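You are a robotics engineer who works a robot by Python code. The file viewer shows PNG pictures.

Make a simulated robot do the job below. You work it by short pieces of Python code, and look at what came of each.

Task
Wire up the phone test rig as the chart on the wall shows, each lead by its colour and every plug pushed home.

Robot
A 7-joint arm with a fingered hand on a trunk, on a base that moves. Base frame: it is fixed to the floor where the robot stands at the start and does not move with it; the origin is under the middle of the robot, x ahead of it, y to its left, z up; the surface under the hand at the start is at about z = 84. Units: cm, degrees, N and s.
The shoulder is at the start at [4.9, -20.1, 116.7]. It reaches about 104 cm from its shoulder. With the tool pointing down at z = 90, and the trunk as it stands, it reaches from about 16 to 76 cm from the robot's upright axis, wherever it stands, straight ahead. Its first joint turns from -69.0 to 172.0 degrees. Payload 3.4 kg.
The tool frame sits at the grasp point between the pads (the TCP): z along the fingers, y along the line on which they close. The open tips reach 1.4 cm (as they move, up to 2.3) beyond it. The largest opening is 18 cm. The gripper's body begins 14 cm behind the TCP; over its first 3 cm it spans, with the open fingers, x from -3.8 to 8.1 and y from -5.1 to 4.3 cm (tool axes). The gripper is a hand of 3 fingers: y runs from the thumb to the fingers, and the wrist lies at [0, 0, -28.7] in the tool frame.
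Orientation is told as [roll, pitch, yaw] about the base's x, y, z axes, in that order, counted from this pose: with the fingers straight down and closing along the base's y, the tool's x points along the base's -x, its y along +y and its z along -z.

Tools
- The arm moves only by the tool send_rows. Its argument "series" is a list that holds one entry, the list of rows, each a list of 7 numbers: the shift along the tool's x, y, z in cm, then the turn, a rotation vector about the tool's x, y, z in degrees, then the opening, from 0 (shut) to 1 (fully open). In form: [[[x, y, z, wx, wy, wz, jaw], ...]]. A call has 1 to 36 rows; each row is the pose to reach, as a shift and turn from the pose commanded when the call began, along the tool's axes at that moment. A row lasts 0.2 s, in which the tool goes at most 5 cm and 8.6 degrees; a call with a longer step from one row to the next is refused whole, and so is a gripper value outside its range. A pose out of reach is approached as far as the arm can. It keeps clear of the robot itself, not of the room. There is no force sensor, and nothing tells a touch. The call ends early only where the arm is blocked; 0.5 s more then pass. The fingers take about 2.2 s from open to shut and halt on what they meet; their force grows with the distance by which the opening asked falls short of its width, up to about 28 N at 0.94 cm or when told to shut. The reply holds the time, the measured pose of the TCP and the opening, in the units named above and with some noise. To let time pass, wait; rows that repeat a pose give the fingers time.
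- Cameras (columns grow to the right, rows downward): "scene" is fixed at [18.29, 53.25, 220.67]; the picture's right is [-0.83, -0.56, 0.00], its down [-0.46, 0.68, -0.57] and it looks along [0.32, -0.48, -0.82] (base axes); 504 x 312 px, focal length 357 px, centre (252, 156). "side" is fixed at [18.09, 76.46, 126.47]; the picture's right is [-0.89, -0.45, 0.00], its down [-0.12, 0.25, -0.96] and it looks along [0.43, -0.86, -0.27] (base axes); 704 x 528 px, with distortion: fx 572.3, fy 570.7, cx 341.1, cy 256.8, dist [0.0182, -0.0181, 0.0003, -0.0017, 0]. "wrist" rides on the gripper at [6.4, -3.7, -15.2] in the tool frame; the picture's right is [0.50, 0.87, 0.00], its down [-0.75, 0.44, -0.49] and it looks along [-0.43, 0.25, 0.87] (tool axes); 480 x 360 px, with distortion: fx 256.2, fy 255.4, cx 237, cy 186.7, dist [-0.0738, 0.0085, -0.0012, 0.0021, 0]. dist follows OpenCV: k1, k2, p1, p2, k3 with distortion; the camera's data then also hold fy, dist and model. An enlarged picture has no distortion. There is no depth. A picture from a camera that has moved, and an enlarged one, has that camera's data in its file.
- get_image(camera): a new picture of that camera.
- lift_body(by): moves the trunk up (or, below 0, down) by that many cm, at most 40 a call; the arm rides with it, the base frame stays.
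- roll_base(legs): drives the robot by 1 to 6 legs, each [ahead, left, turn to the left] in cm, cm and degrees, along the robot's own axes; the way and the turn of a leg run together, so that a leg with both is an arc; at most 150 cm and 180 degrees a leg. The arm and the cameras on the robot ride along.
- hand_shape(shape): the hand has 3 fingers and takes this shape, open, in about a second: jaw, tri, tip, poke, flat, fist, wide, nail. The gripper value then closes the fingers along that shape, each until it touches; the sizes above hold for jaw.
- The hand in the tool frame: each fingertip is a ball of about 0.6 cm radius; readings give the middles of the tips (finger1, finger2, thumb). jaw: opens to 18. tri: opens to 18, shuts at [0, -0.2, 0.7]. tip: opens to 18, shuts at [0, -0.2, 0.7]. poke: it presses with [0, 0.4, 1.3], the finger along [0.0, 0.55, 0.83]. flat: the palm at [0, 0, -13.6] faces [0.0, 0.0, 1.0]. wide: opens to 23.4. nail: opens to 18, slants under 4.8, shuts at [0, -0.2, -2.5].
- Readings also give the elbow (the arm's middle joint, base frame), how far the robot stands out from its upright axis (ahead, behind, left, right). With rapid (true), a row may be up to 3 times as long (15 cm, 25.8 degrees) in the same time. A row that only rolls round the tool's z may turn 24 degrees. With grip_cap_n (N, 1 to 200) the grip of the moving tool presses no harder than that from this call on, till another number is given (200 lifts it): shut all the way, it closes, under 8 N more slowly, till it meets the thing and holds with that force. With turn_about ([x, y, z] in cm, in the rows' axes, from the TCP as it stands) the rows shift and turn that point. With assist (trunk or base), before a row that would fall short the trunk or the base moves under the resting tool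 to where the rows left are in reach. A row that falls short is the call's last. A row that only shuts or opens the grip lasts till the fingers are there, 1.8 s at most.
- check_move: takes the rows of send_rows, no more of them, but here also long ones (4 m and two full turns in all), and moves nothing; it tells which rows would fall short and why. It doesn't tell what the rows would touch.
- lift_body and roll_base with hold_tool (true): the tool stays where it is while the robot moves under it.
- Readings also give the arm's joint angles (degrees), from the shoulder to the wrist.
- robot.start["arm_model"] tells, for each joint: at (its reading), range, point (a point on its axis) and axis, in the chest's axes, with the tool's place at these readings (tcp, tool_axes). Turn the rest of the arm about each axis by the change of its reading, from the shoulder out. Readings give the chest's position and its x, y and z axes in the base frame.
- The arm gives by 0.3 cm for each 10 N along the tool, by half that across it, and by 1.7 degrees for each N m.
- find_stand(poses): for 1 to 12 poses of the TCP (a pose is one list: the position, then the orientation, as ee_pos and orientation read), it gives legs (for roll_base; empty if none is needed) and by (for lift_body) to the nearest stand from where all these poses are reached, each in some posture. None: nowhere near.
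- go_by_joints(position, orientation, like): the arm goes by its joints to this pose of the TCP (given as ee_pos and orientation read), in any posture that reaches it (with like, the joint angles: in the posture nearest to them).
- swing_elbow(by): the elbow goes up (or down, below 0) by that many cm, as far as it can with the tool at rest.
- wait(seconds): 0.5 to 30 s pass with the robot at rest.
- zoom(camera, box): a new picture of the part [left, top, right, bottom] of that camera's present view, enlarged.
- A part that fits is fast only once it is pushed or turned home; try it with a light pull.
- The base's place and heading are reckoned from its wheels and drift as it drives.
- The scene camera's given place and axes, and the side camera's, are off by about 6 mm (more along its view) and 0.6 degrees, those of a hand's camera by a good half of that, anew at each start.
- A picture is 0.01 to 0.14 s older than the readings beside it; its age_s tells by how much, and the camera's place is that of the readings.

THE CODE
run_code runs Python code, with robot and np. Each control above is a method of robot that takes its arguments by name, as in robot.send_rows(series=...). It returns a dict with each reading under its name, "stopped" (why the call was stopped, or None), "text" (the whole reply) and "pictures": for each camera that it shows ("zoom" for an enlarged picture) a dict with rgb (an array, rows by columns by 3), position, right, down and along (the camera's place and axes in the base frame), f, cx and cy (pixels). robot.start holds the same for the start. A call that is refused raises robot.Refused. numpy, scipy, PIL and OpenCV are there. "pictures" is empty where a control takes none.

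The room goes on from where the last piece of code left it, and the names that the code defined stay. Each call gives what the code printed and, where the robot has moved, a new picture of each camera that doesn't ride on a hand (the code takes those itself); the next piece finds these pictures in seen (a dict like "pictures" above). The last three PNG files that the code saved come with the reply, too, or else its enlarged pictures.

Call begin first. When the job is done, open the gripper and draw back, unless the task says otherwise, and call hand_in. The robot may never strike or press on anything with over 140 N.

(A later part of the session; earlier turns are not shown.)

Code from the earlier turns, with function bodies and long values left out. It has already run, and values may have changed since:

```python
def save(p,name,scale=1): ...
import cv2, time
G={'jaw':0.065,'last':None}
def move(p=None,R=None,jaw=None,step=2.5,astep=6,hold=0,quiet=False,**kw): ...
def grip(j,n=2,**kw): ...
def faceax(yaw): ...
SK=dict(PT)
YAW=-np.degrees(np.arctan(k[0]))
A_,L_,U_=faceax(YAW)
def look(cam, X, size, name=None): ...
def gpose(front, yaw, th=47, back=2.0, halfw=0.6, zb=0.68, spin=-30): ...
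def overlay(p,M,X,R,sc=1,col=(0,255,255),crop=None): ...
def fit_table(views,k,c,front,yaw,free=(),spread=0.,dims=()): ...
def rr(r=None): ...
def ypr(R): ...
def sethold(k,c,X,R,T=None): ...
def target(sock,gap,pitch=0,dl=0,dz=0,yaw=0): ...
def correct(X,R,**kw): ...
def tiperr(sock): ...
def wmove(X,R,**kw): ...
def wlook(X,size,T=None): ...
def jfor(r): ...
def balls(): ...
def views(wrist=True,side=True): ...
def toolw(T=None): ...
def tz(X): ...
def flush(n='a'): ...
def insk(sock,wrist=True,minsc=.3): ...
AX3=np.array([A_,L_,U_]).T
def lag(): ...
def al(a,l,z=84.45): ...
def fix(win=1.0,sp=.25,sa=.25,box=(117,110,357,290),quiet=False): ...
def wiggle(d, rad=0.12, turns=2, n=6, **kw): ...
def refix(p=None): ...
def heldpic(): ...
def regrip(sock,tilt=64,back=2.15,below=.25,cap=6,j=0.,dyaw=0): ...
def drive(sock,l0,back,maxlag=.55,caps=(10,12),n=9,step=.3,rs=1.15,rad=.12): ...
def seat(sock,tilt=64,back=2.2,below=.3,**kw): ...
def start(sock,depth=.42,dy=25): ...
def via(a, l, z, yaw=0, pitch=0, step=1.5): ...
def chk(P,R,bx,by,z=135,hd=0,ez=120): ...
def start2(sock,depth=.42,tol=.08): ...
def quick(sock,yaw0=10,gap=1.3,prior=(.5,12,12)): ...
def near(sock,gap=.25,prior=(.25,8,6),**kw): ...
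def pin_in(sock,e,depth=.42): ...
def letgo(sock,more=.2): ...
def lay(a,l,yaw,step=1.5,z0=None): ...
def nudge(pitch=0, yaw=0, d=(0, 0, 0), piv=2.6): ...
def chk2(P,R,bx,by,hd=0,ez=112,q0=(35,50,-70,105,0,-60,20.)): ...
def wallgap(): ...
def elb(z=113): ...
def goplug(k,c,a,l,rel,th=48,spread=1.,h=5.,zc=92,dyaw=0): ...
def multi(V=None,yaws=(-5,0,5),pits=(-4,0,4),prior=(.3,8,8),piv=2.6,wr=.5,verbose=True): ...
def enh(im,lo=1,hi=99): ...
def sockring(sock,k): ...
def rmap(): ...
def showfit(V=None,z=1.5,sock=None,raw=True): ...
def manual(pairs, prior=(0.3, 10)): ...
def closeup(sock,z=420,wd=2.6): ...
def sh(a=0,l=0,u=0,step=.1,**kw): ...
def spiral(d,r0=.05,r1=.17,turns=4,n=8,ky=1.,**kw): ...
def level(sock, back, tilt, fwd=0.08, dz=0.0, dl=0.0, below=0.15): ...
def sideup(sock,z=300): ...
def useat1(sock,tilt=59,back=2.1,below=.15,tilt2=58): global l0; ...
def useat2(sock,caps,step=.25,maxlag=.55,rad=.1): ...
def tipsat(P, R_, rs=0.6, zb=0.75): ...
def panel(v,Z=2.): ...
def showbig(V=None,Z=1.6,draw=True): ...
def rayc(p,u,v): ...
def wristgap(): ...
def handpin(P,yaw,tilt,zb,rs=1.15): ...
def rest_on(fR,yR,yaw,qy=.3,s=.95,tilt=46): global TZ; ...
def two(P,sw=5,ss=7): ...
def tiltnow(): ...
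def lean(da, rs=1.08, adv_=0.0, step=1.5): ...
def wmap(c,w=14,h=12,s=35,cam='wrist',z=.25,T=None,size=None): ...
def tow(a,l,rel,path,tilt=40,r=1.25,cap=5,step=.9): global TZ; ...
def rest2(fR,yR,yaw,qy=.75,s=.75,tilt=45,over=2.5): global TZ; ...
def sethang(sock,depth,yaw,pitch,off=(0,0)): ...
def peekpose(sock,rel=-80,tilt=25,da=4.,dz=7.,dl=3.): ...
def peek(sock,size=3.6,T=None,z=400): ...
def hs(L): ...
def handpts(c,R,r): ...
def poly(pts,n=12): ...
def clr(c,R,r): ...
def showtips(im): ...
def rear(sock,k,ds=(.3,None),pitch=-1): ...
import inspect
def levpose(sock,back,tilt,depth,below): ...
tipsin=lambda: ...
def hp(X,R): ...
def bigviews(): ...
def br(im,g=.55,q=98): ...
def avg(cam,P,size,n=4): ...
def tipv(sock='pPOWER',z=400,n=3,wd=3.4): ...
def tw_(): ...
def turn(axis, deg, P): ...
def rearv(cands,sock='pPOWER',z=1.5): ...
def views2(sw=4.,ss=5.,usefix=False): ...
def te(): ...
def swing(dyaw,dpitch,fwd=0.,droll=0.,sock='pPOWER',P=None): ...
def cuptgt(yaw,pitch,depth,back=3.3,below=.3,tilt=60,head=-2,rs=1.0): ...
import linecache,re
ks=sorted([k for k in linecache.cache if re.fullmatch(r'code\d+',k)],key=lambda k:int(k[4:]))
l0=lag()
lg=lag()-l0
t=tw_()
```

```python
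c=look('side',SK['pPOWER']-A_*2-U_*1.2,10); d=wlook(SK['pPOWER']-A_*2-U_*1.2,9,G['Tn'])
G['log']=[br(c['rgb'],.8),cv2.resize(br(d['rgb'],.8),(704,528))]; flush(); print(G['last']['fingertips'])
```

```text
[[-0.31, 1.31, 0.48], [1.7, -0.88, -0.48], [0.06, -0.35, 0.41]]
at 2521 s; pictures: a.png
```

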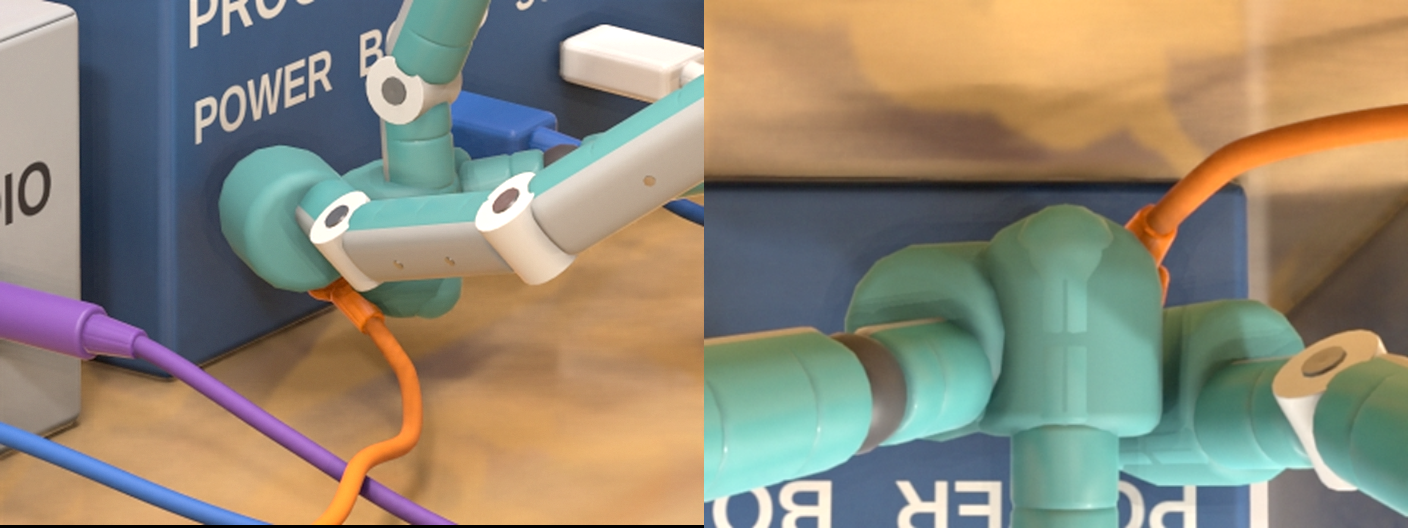

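```python
G['log']=[]
grip(jfor(1.8),3,grip_cap_n=200); G['Tn']=fix(quiet=True)[0]; print(rr(),tw_())
c=look('side',SK['pPOWER']-A_*2-U_*1.2,10); d=wlook(SK['pPOWER']-A_*2-U_*1.2,9,G['Tn'])
G['log']=[br(c['rgb'],.8),cv2.resize(br(d['rgb'],.8),(704,528))]; flush()
```

```text
[1.95 1.68 1.82] [[-2.15, 1.63, -0.92], [-0.74, 0.08, 1.41], [-2.16, -1.58, -0.77]]
at 2523 s; pictures: scene, side, a.png
```

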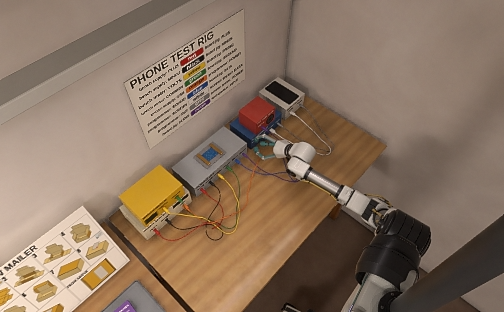

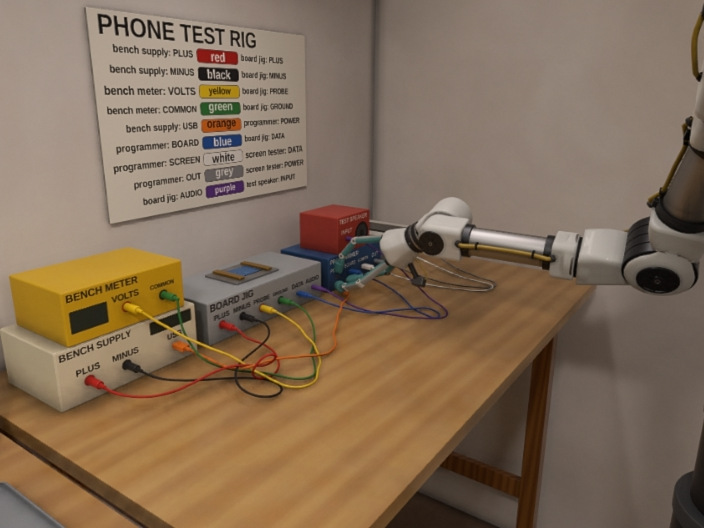

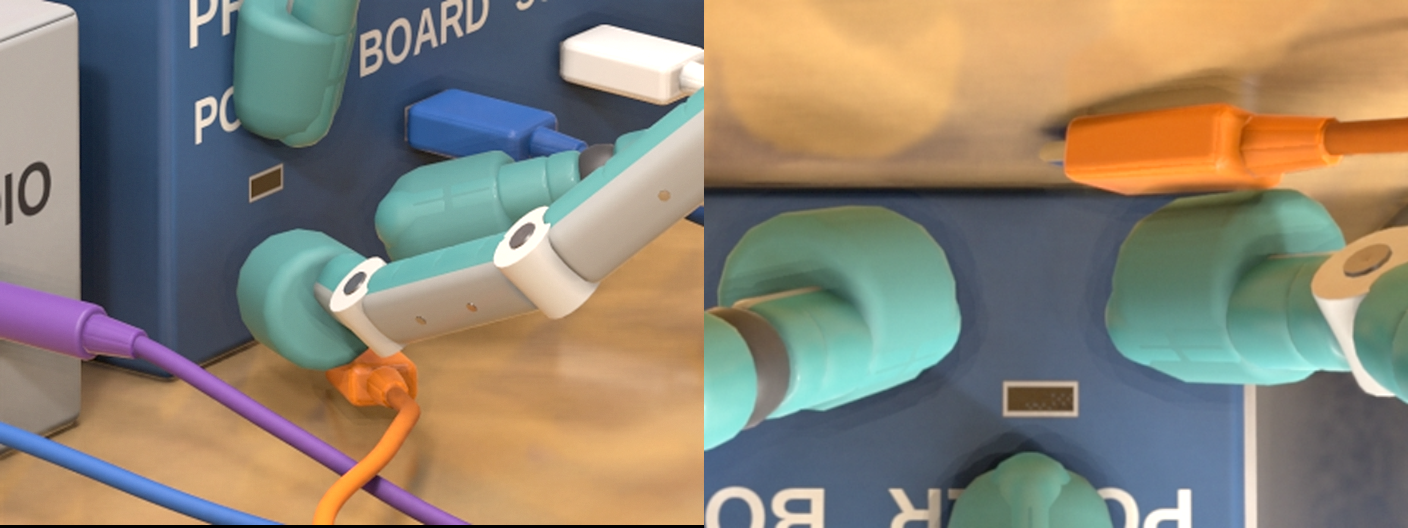

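```python
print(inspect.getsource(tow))
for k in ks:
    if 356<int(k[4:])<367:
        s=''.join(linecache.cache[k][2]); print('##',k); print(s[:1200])
sh(-1.5,0,.5,step=.4); move(G['p']+G['T'][0].T@(-A_*2.5+U_*2.5),step=.8,quiet=True); G['Tn']=fix(quiet=True)[0]
f=al(75,-20.5); TZ=tz(f); f[2]=TZ+.375; mid=f-faceax(YAW-50)[0]*1.4
V=[wlook(mid,8,G['Tn']),look('side',mid,9)]
X,yw,R,sc,ex,M=fit_table(V,'C','orange',f,YAW-50,free=('pitch','z','roll'),spread=1.5)
print(X@AX3,X[2]-TZ,yw-YAW,ypr(R),sc,ex); fO,yO,RO=X.copy(),yw,R.copy()
save(hs([overlay(v,M,X,R,1,crop=(520,420)) for v in V]),'a.png')
```

```text
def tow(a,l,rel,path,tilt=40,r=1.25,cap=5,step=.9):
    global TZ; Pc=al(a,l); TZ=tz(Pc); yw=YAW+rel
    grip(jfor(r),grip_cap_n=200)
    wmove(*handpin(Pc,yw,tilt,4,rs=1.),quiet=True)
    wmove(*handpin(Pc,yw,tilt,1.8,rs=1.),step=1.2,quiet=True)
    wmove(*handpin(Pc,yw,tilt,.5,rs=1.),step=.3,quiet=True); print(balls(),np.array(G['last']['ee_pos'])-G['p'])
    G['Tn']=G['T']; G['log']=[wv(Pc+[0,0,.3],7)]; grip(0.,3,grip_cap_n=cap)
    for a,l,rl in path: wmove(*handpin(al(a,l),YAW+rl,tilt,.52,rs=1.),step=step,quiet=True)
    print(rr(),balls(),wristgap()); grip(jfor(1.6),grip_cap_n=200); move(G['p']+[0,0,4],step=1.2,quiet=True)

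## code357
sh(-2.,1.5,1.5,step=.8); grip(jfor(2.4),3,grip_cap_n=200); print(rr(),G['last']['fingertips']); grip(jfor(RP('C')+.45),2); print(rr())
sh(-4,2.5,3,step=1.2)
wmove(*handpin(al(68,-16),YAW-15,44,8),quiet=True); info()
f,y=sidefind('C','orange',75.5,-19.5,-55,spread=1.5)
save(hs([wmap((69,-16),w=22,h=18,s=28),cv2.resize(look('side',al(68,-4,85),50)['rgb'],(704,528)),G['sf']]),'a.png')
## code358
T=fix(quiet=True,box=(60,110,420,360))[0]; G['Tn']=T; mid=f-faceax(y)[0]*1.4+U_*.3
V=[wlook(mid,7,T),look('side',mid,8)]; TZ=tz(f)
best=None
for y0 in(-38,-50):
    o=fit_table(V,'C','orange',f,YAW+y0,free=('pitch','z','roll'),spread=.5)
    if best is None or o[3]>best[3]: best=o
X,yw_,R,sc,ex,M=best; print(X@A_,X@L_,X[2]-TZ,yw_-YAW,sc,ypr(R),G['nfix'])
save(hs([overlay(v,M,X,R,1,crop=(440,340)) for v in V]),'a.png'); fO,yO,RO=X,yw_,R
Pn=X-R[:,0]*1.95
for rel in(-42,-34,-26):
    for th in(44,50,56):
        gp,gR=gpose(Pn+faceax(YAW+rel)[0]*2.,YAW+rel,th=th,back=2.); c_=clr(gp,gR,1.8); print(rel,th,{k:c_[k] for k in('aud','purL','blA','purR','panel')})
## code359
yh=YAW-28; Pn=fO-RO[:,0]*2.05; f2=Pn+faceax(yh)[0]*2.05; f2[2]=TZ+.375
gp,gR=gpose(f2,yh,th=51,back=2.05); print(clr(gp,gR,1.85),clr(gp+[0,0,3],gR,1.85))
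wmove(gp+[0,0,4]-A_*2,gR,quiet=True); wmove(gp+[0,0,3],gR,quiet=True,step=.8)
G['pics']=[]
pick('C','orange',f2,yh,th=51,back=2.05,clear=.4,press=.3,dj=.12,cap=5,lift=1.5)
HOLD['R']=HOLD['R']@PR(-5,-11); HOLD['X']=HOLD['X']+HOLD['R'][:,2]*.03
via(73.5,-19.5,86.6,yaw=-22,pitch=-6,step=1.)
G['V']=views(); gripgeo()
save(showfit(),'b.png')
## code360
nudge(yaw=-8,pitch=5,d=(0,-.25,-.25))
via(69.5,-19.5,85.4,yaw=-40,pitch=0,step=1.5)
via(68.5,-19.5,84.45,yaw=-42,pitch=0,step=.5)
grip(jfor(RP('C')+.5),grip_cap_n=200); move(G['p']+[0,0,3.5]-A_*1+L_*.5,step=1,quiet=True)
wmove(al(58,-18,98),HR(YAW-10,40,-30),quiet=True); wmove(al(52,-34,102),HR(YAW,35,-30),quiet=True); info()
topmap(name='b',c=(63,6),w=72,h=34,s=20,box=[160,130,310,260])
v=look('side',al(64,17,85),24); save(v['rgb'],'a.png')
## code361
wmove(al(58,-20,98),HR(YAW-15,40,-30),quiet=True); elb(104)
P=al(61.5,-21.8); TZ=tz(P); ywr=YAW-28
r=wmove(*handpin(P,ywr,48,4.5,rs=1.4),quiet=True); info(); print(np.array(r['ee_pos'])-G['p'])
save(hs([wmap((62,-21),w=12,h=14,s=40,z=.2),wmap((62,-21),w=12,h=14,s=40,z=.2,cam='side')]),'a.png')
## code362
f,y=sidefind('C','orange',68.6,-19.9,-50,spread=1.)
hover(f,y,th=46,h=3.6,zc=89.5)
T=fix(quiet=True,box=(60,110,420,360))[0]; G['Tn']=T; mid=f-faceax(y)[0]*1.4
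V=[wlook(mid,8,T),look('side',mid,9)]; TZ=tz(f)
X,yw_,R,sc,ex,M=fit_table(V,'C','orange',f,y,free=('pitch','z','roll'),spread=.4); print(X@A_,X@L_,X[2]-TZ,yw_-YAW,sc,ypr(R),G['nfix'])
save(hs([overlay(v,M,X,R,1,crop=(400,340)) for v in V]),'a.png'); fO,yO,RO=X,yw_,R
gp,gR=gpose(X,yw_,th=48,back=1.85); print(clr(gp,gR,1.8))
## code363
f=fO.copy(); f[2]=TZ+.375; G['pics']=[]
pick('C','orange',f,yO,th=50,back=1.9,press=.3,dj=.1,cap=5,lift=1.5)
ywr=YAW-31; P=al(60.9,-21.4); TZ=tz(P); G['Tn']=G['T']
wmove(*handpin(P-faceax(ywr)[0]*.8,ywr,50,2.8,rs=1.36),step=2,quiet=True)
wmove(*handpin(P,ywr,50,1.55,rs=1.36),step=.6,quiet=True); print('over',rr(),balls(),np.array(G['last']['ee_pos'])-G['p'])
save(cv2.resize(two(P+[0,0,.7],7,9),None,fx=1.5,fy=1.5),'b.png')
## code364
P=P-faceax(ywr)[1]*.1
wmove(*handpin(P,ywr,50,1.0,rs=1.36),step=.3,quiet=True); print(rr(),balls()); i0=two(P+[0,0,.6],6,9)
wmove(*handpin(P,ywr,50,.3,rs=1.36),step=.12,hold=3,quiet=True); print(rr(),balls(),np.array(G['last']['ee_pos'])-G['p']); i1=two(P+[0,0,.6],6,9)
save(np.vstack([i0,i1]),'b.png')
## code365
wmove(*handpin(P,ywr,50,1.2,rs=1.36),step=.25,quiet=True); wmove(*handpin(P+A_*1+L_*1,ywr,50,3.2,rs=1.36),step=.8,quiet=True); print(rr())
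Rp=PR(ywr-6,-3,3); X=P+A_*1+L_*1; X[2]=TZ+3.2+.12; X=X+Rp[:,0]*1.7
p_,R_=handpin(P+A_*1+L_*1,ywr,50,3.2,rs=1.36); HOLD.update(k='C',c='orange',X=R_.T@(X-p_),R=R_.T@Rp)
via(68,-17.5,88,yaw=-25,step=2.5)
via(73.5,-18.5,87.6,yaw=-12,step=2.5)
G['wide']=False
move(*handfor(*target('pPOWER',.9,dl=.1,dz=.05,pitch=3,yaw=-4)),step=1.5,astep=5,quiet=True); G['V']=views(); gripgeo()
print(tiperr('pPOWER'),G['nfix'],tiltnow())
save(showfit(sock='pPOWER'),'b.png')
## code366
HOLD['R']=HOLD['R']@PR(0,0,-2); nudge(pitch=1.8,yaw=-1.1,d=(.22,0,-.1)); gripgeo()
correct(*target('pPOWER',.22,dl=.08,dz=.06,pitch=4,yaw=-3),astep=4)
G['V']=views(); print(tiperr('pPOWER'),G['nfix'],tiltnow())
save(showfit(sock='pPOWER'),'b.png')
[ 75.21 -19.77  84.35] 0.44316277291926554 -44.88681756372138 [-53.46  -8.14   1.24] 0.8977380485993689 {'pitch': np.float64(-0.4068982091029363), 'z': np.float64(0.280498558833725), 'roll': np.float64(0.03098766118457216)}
at 2525 s; pictures: scene, side, a.png
```

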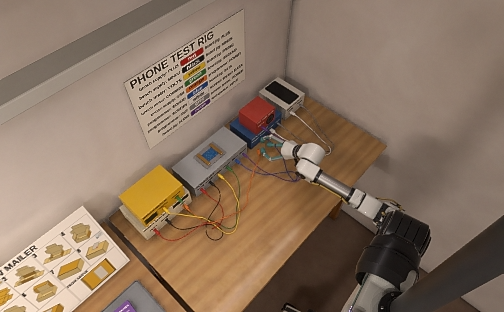

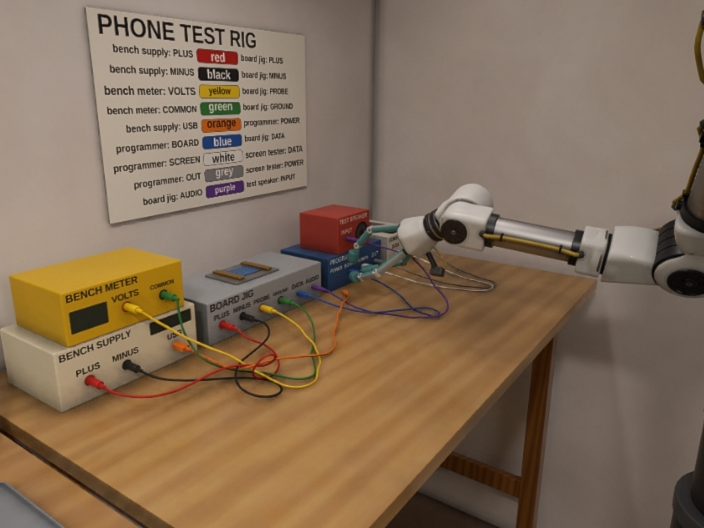

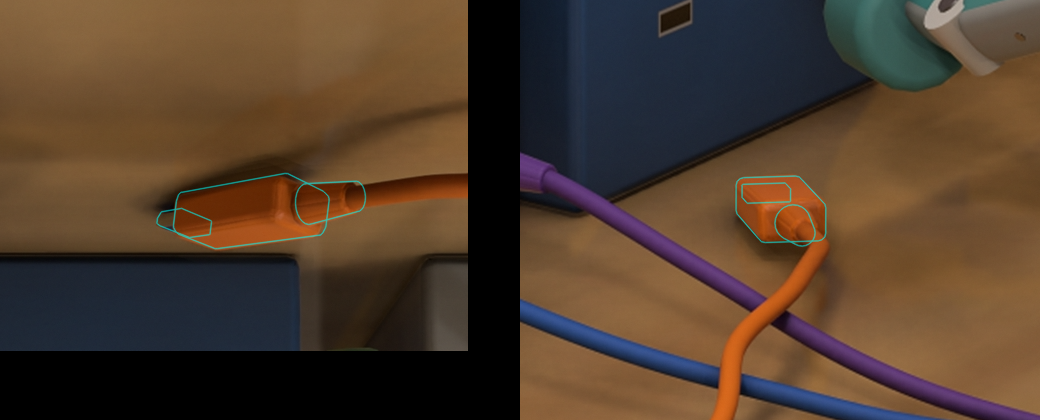

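```python
Pn=fO-RO[:,0]*2.05
for rel in(-45,-40,-35):
    for th in(36,42,48,54):
        gp,gR=gpose(Pn+faceax(YAW+rel)[0]*2.,YAW+rel,th=th,back=2.); c_=clr(gp,gR,1.75); c2=clr(gp+[0,0,2.5]-faceax(YAW+rel)[0]*1.5,gR,1.75); print(rel,th,{k:(c_[k],c2[k]) for k in('aud','purL','blA','blL','purR','panel')})
save(hs([br(wmap((71,-16),w=16,h=14,s=36,T=G['Tn'],size=16),.8),br(wmap((71,-16),w=16,h=14,s=36,cam='side'),.8)]),'a.png')
```

```text
-45 36 {'aud': (-0.6, 0.4), 'purL': (-0.4, 0.7), 'blA': (4.1, 5.5), 'blL': (3.0, 4.0), 'purR': (4.2, 4.6), 'panel': (1.4, 2.4)}
-45 42 {'aud': (-0.6, 0.2), 'purL': (-0.8, 0.5), 'blA': (4.3, 5.6), 'blL': (2.3, 3.5), 'purR': (4.7, 4.9), 'panel': (1.6, 2.7)}
-45 48 {'aud': (-0.3, 0.1), 'purL': (-0.8, 0.2), 'blA': (4.5, 5.9), 'blL': (1.6, 3.0), 'purR': (5.1, 5.3), 'panel': (1.8, 2.8)}
-45 54 {'aud': (0.1, -0.0), 'purL': (-0.5, -0.1), 'blA': (4.6, 6.1), 'blL': (0.9, 2.4), 'purR': (5.5, 5.5), 'panel': (1.9, 3.0)}
-40 36 {'aud': (-0.3, 0.8), 'purL': (-0.3, 0.9), 'blA': (4.3, 5.5), 'blL': (3.1, 4.1), 'purR': (4.3, 4.7), 'panel': (1.2, 2.3)}
-40 42 {'aud': (-0.1, 0.6), 'purL': (-0.6, 0.7), 'blA': (4.5, 5.7), 'blL': (2.5, 3.6), 'purR': (4.8, 4.9), 'panel': (1.5, 2.6)}
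-40 48 {'aud': (0.2, 0.5), 'purL': (-0.9, 0.4), 'blA': (4.6, 5.9), 'blL': (1.7, 3.2), 'purR': (5.2, 5.3), 'panel': (1.6, 2.8)}
-40 54 {'aud': (0.5, 0.4), 'purL': (-0.7, 0.1), 'blA': (4.8, 6.1), 'blL': (1.1, 2.6), 'purR': (5.5, 5.5), 'panel': (1.8, 3.0)}
-35 36 {'aud': (0.2, 1.1), 'purL': (-0.2, 1.1), 'blA': (4.4, 5.6), 'blL': (3.2, 4.2), 'purR': (4.4, 4.7), 'panel': (1.1, 2.3)}
-35 42 {'aud': (0.3, 1.0), 'purL': (-0.4, 0.9), 'blA': (4.6, 5.7), 'blL': (2.6, 3.8), 'purR': (4.8, 5.0), 'panel': (1.3, 2.6)}
-35 48 {'aud': (0.6, 1.0), 'purL': (-0.8, 0.6), 'blA': (4.7, 5.9), 'blL': (1.9, 3.4), 'purR': (5.1, 5.2), 'panel': (1.5, 2.8)}
-35 54 {'aud': (0.9, 0.9), 'purL': (-0.9, 0.3), 'blA': (4.9, 6.0), 'blL': (1.2, 2.8), 'purR': (5.4, 5.3), 'panel': (1.7, 3.0)}
at 2525 s; pictures: a.png
```

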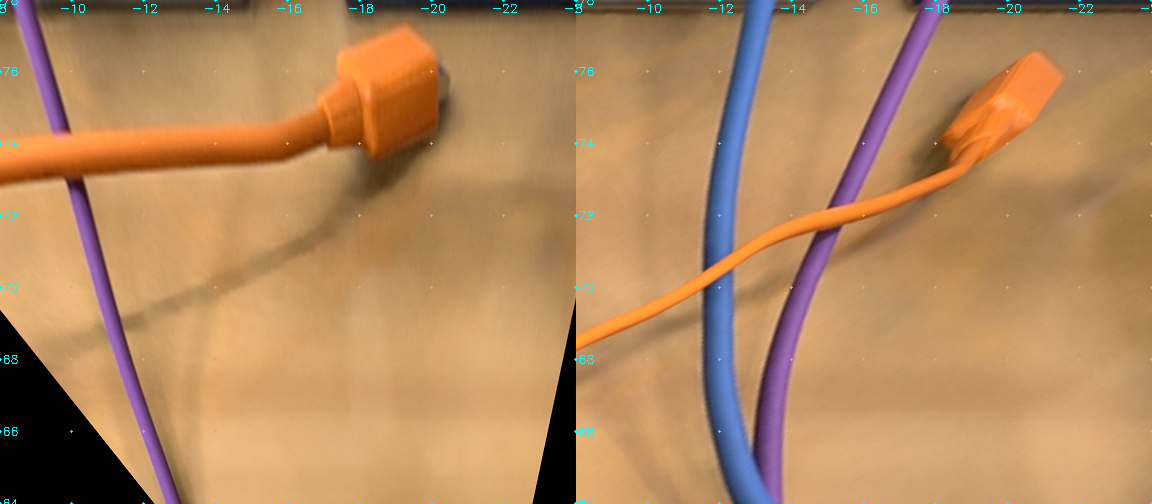

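```python
for rel,th in((-39,50),(-39,54),(-36,52)):
    gp,gR=gpose(Pn+faceax(YAW+rel)[0]*2.05,YAW+rel,th=th,back=2.05)
    print(rel,th,[(h,clr(gp+[0,0,h],gR,1.75)['aud'],clr(gp+[0,0,h],gR,1.75)['panel']) for h in(0,.7,1.4,2.1,2.8,4)])
yh=YAW-38; f2=Pn+faceax(yh)[0]*2.05; f2[2]=TZ+.375
gp,gR=gpose(f2,yh,th=52,back=2.05)
wmove(gp+[0,0,4]-faceax(yh)[0]*2,gR,quiet=True,step=.8,astep=3); print(G['last']['elbow'])
wmove(gp+[0,0,3],gR,quiet=True,step=.5)
T=fix(quiet=True,box=(60,110,420,360))[0]; G['Tn']=T; mid=fO-RO[:,0]*1.4
V=[wlook(mid,7,T),look('side',mid,8)]
X,yw,R,sc,ex,M=fit_table(V,'C','orange',fO,yO,free=('pitch','z','roll'))
print(X@AX3,X[2]-TZ,yw-YAW,ypr(R),sc,G['nfix'],(toolw(T)[0]-gp)@AX3)
save(hs([overlay(v,M,X,R,1,crop=(440,340)) for v in V]+[cv2.resize(look('side',al(73,-14,87),16)['rgb'],(587,440))]),'a.png')
```

```text
-39 50 [(0, 0.4, 1.7), (0.7, 0.0, 1.7), (1.4, -0.0, 1.7), (2.1, 0.1, 1.7), (2.8, 0.5, 1.7), (4, 1.3, 1.7)]
-39 54 [(0, 0.6, 1.8), (0.7, 0.2, 1.8), (1.4, 0.0, 1.8), (2.1, 0.0, 1.8), (2.8, 0.4, 1.8), (4, 1.2, 1.8)]
-36 52 [(0, 0.7, 1.7), (0.7, 0.4, 1.7), (1.4, 0.2, 1.7), (2.1, 0.3, 1.7), (2.8, 0.6, 1.7), (4, 1.3, 1.7)]
[19.06, -2.86, 98.5]
[ 75.25 -19.77  84.33] 0.4231973537271898 -44.0250193372523 [-52.6   -7.51  -0.08] 0.7384456210368512 18 [-0.03 -0.04  3.09]
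at 2530 s; pictures: scene, side, a.png
```

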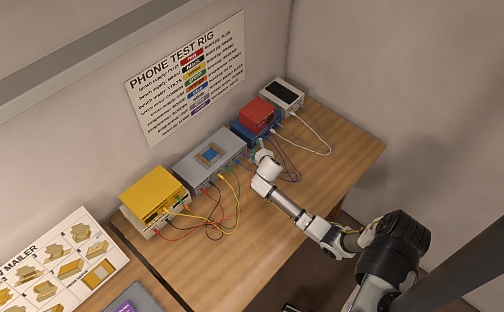

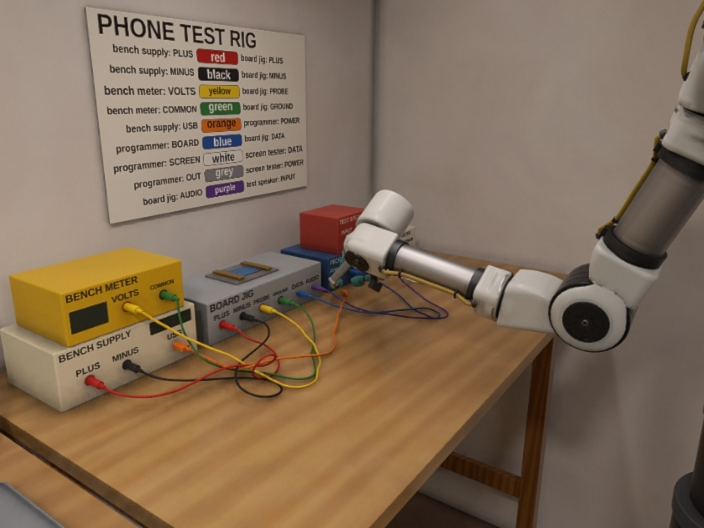

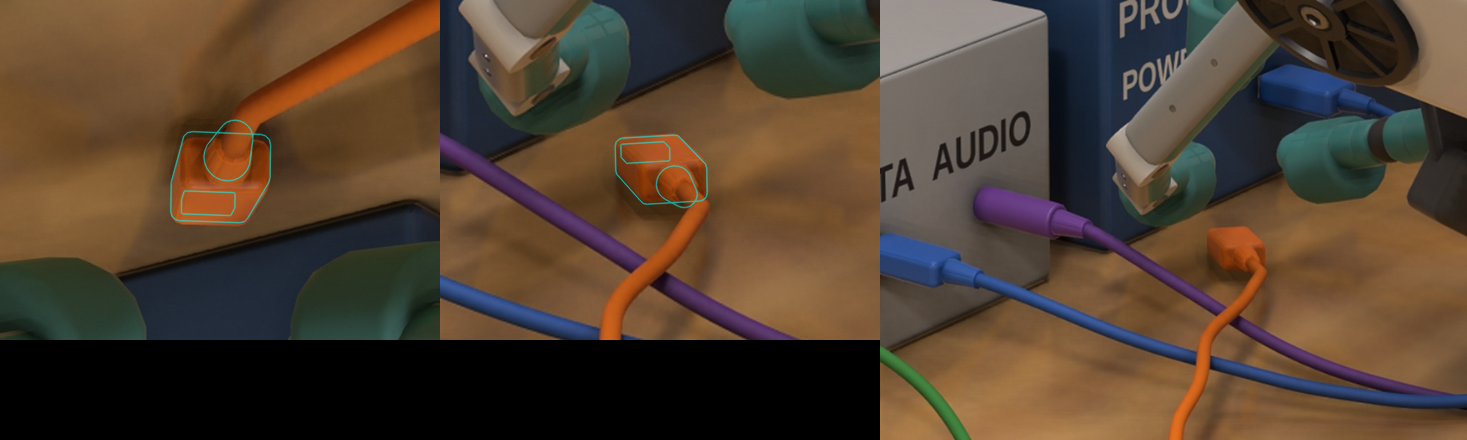

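```python
G['pics']=[]; fO,yO,RO=X.copy(),yw,R.copy()
Pn=fO-RO[:,0]*2.05; f2=Pn+faceax(yh)[0]*2.05; f2[2]=TZ+.375
ro=1.75; zb=.6+(ro-1.42)/2*np.sin(np.radians(52))
gp,gR=gpose(f2,yh,th=52,back=2.05,halfw=.63,zb=zb)
e=toolw(G['Tn'])[0]-(G['T'][0]@G['p']+G['T'][1]); print('offset',e@AX3)
wmove(gp+[0,0,1.2],gR,quiet=True,step=.4); G['Tn']=fix(quiet=True,box=(60,110,420,360))[0]; e=toolw(G['Tn'])[0]-(gp+[0,0,1.2]); print(e@AX3,G['nfix'])
gp=gp-np.array([e[0],e[1],0])*.6
r=wmove(gp+[0,0,-.22],gR,quiet=True,step=.2); print(np.array(r['ee_pos'])-G['p'],balls(),rr())
G['log']=[two(Pn,5,9)]; flush()
```

```text
offset [-0.03 -0.04  0.09]
[ 0.   -0.1   0.17] 21
[-0.02 -0.06  0.28] [0.64 2.71 0.66] [1.82 1.68 1.7 ]
at 2534 s; pictures: scene, side, a.png
```

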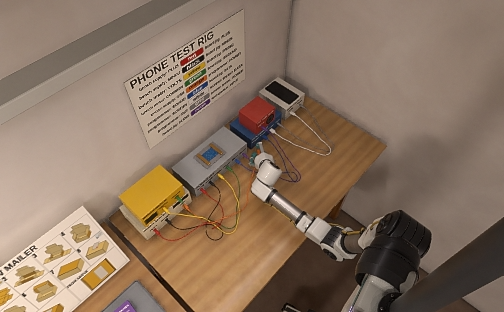

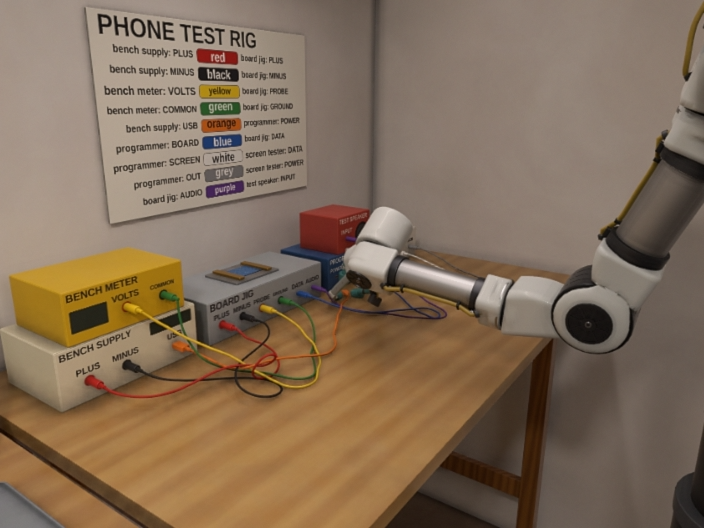

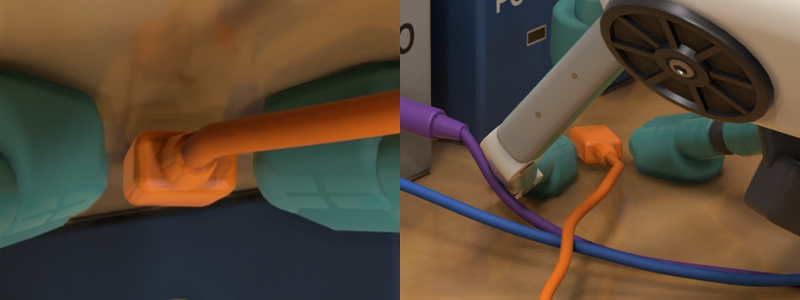

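```python
G['log']=[]
grip(jfor(1.26),3,grip_cap_n=5); print(rr(),balls()); G['log'].append(two(Pn,5,9))
G['Tn']=G['T']; sethold('C','orange',fO,RO,G['T'])
move(G['p']+[0,0,.7],step=.2,quiet=True); move(G['p']+[0,0,1.2]+G['T'][0].T@(-L_*.8-A_*.8),step=.4,quiet=True); print(rr())
via(73.5,-20.5,87.2,yaw=-25,pitch=-5,step=.8); via(74.5,-20,87.3,yaw=-6,pitch=0,step=.8); print(tiltnow(),G['last']['elbow'])
V=views2(usefix=True); tipsin(); print(ypr(G['plug'][1])-[YAW,0,0])
G['log']=[showbig(V,Z=1.5)]+G['log']; flush()
```

```text
[1.25 0.74 1.27] [0.67 1.83 0.63]
[1.32 0.95 1.29]
via 73.5 -20.5 87.2 [1.32 0.95 1.29]
via 74.5 -20 87.3 [1.32 0.95 1.29]
60.229839177335634 [7.87, -19.18, 102.58]
[[-2.12, 1.18, -0.05], [-1.36, 0.09, 1.39], [-1.94, -1.1, -0.04]]
[-6.02  0.81 -0.25]
at 2540 s; pictures: scene, side, a.png
```

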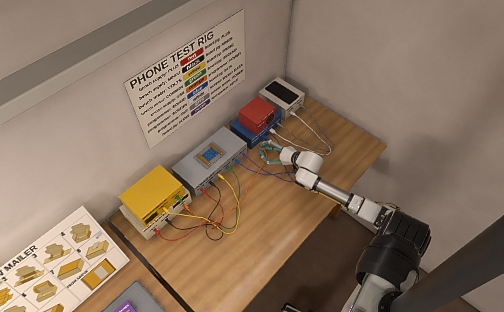

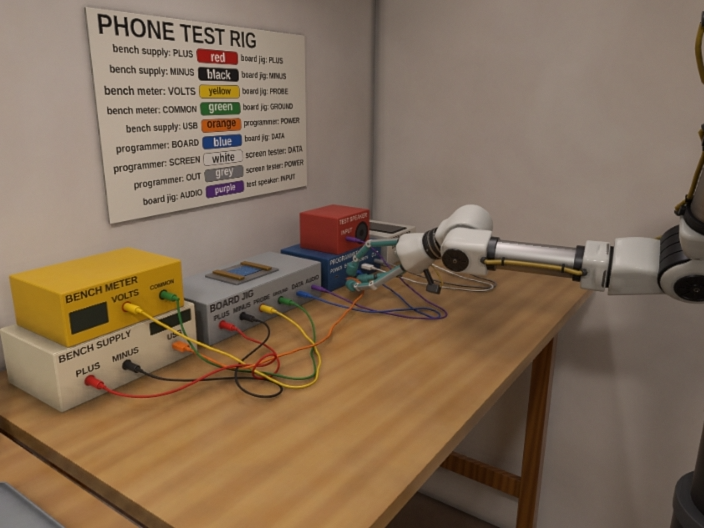

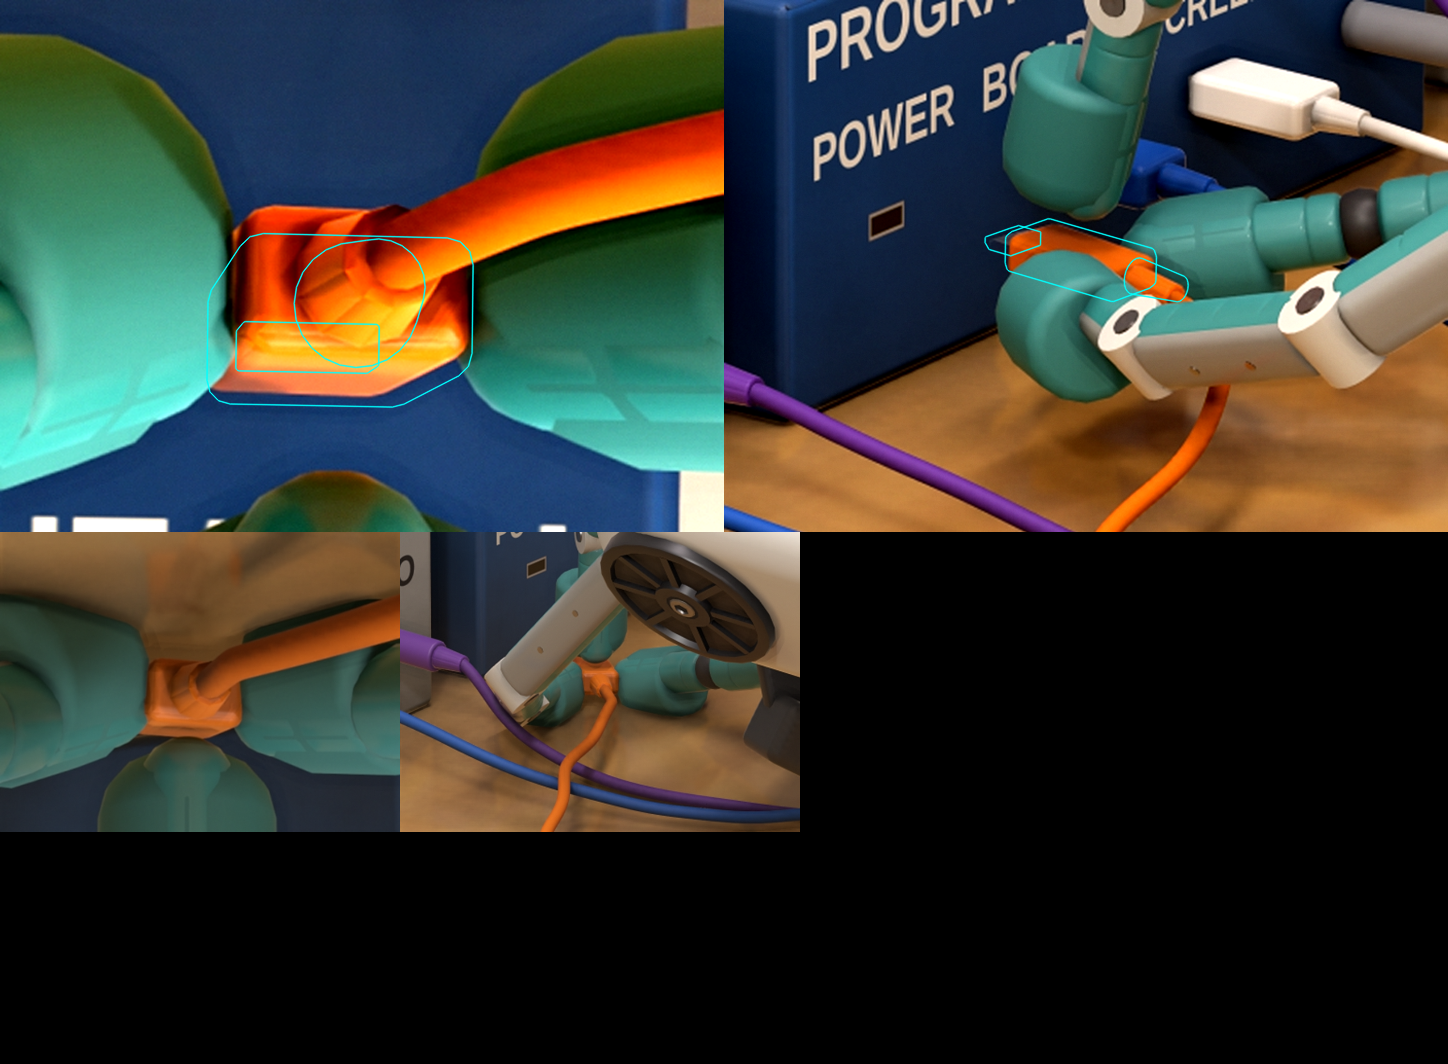

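```python
w,h,Lb=.61,.355,-2.58
manual([((Lb,w,h),(464,350)),((Lb,-w,h),(241,346)),((Lb,-w,-h),(250,209)),((-.02,w,h),(389,392)),((.66,.39,0),(988,244)),((-.02,w,h),(1010,238)),((Lb,-w,h),(1155,257))],prior=(.3,8))
tipsin()
correct(*target('pPOWER',.6,pitch=1,yaw=-2),step=.3,astep=2)
V=views(); G['V']=V; print(tiperr('pPOWER'),tiltnow(),clr(*toolw(G['Tn']),1.2))
save(showfit(z=1.8,sock='pPOWER'),'a.png')
```

```text
manual [ 0.01 -0.02 -0.13 -0.19 -3.19  1.01] rms 0.028 ypr [-9.21  0.99  0.81]
[[-2.2, 1.19, 0.05], [-1.37, 0.17, 1.51], [-1.89, -1.08, 0.1]]
  tip depth,left,up [-0.63 -0.02  0.05] r [1.32 0.95 1.29]
[-0.63 -0.02  0.05] 60.128581509406736 {'aud': 4.9, 'purL': 4.6, 'blC': 9.5, 'blL': 3.4, 'blA': 1.4, 'blR': 1.1, 'purR': -0.4, 'panel': 1.2}
at 2543 s; pictures: scene, side, a.png
```

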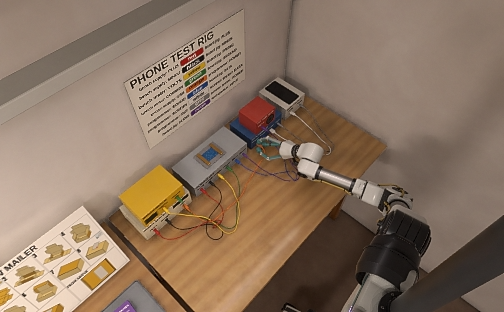

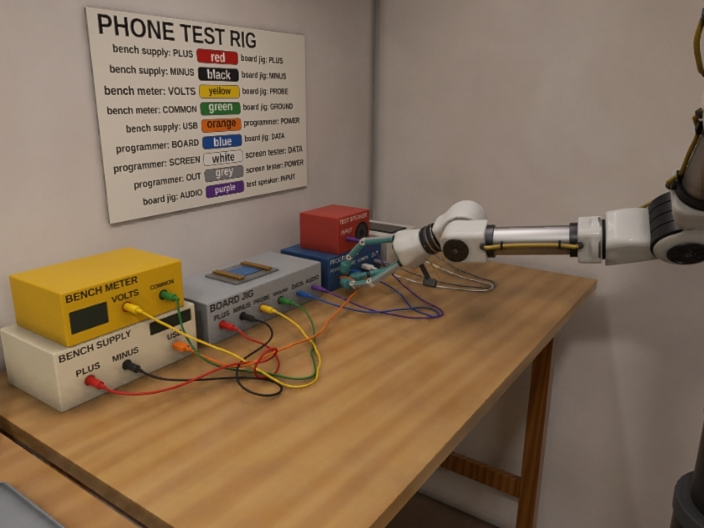

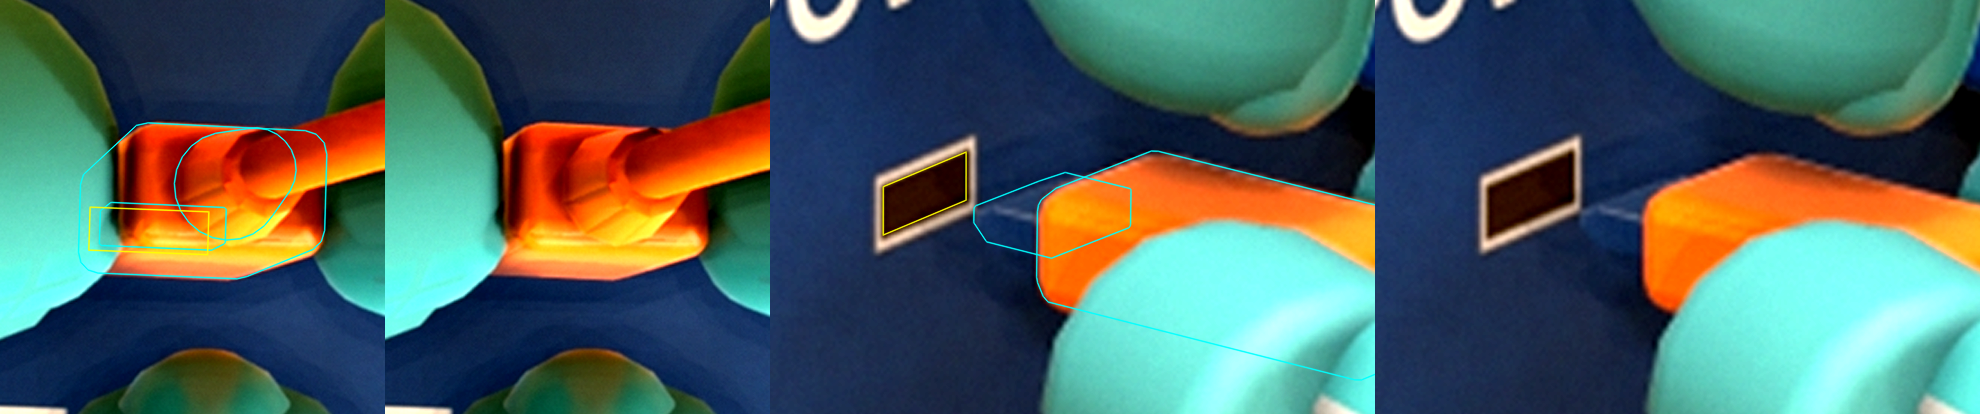

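```python
G['log']=[]
correct(*target('pPOWER',.18,pitch=1,yaw=-2,dl=.09,dz=.0),step=.15,astep=2)
G['log'].append(tipv(z=400,wd=4)); nudge(); print(tiperr('pPOWER'),tw_(),lag())
flush()
```

```text
tip depth,left,up [-0.25  0.12 -0.02] r [1.32 0.95 1.29]
[-0.25  0.12 -0.02] [[-3.07, 1.41, -0.02], [-2.3, 0.37, 1.46], [-2.84, -0.87, 0.05]] [-0.09 -0.05  0.18]
at 2544 s; pictures: scene, side, a.png
```

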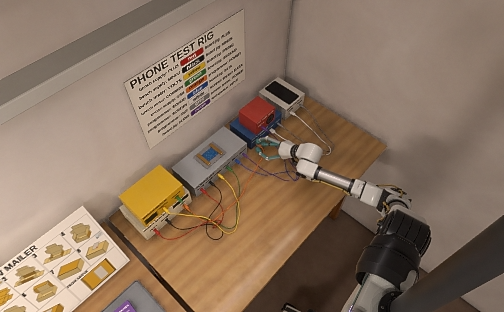

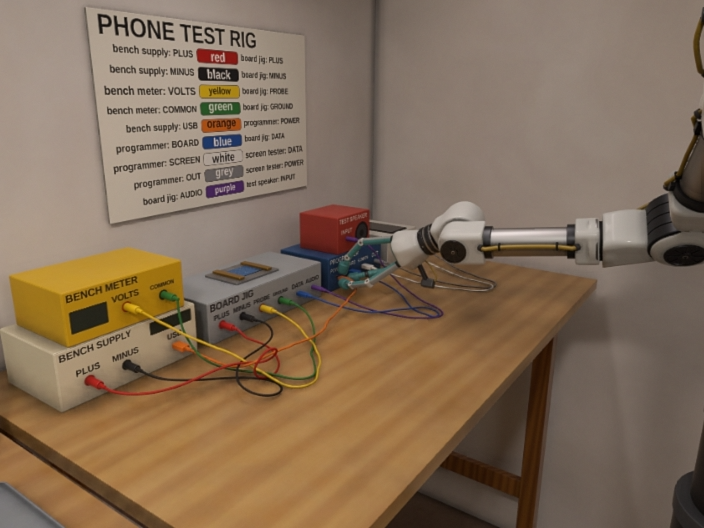

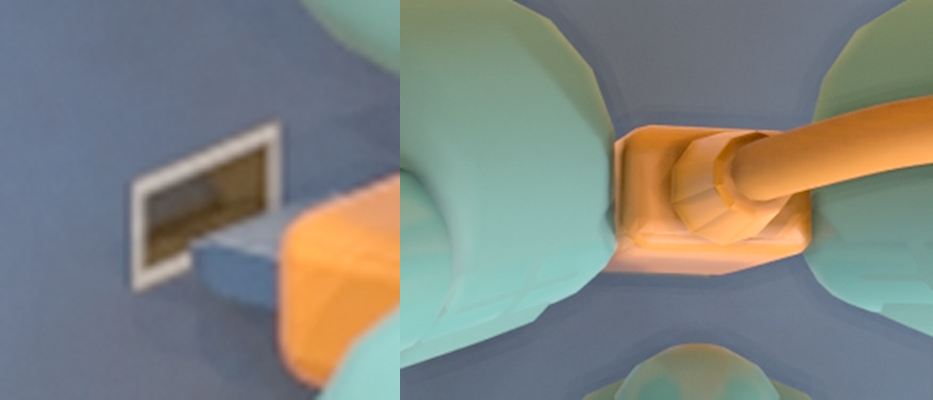

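```python
G['log']=[]; l0=lag()
sh(.2,-.03,.1); G['log'].append(tipv(z=400,wd=4)); nudge(); print(tiperr('pPOWER'),tw_(),lag()-l0)
flush()
```

```text
tip depth,left,up [-0.12  0.14  0.04] r [1.32 0.95 1.29]
[-0.12  0.14  0.04] [[-2.93, 1.43, 0.04], [-2.17, 0.38, 1.52], [-2.71, -0.85, 0.11]] [-0.07  0.05 -0.04]
at 2545 s; pictures: scene, side, a.png
```

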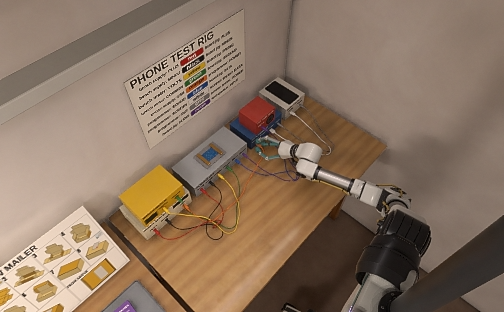

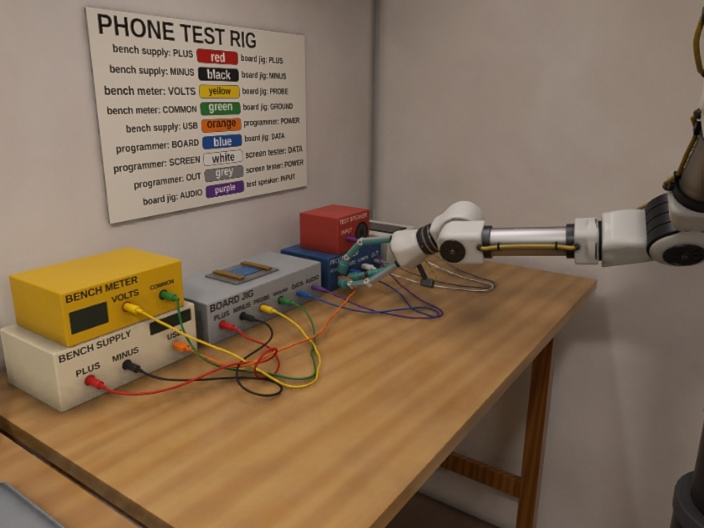

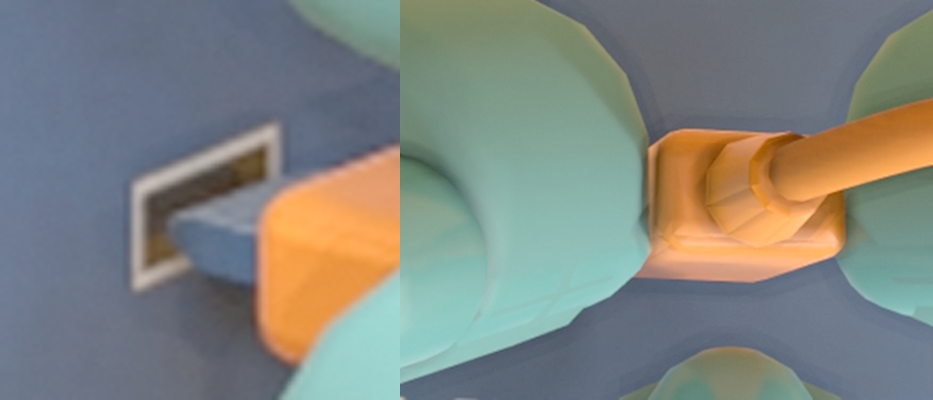

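```python
G['log']=[]
spiral(.25,r0=.02,r1=.06,turns=1); G['log'].append(tipv(z=400,wd=4)); nudge(); print(tiperr('pPOWER'),tw_(),lag()-l0)
flush()
```

```text
tip depth,left,up [0.22 0.11 0.08] r [1.26 0.95 1.33]
[0.22 0.11 0.08] [[-2.55, 1.37, 0.12], [-1.83, 0.36, 1.56], [-2.36, -0.92, 0.15]] [0.02 0.02 0.  ]
at 2547 s; pictures: scene, side, a.png
```

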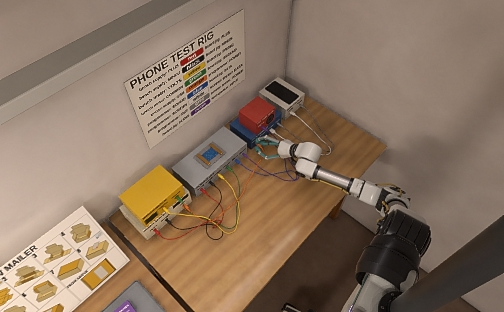

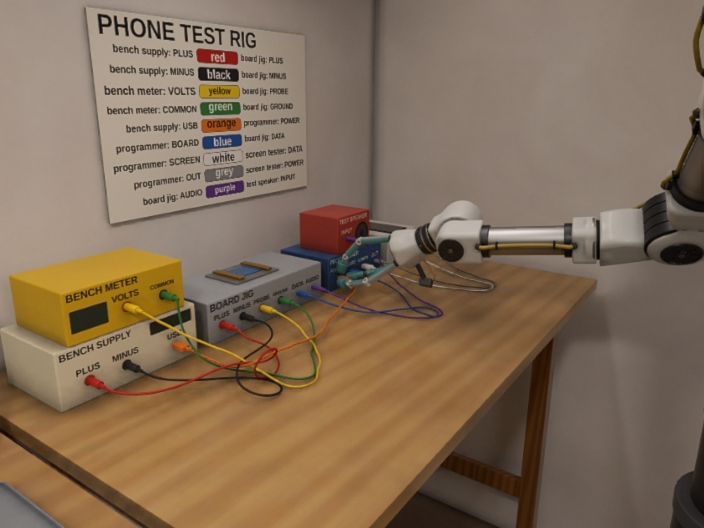

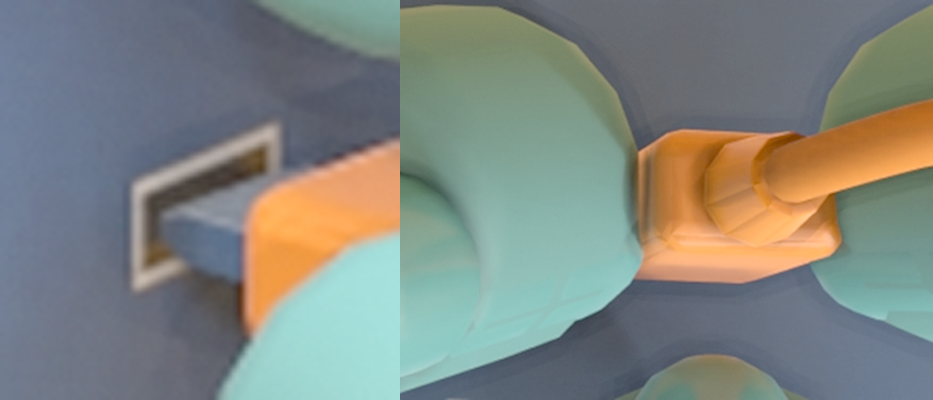

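```python
G['log']=[]
sh(-.08,.06,-.03); grip(jfor(1.08),2,grip_cap_n=7); G['log'].append(tipv(z=330,wd=4)); print(rr(),tw_(),lag()-l0)
spiral(.2,r0=.03,r1=.07,turns=1); G['log'].append(tipv(z=330,wd=4)); print(rr(),tw_(),lag()-l0)
flush()
```

```text
[1.13 0.58 1.12] [[-2.58, 1.45, 0.38], [-2.17, 0.52, 1.24], [-2.51, -0.62, 0.22]] [0.02 0.06 0.01]
[1.13 0.58 1.13] [[-2.44, 1.38, 0.33], [-2.02, 0.46, 1.19], [-2.4, -0.71, 0.24]] [-0.03 -0.   -0.04]
at 2550 s; pictures: scene, side, a.png
```

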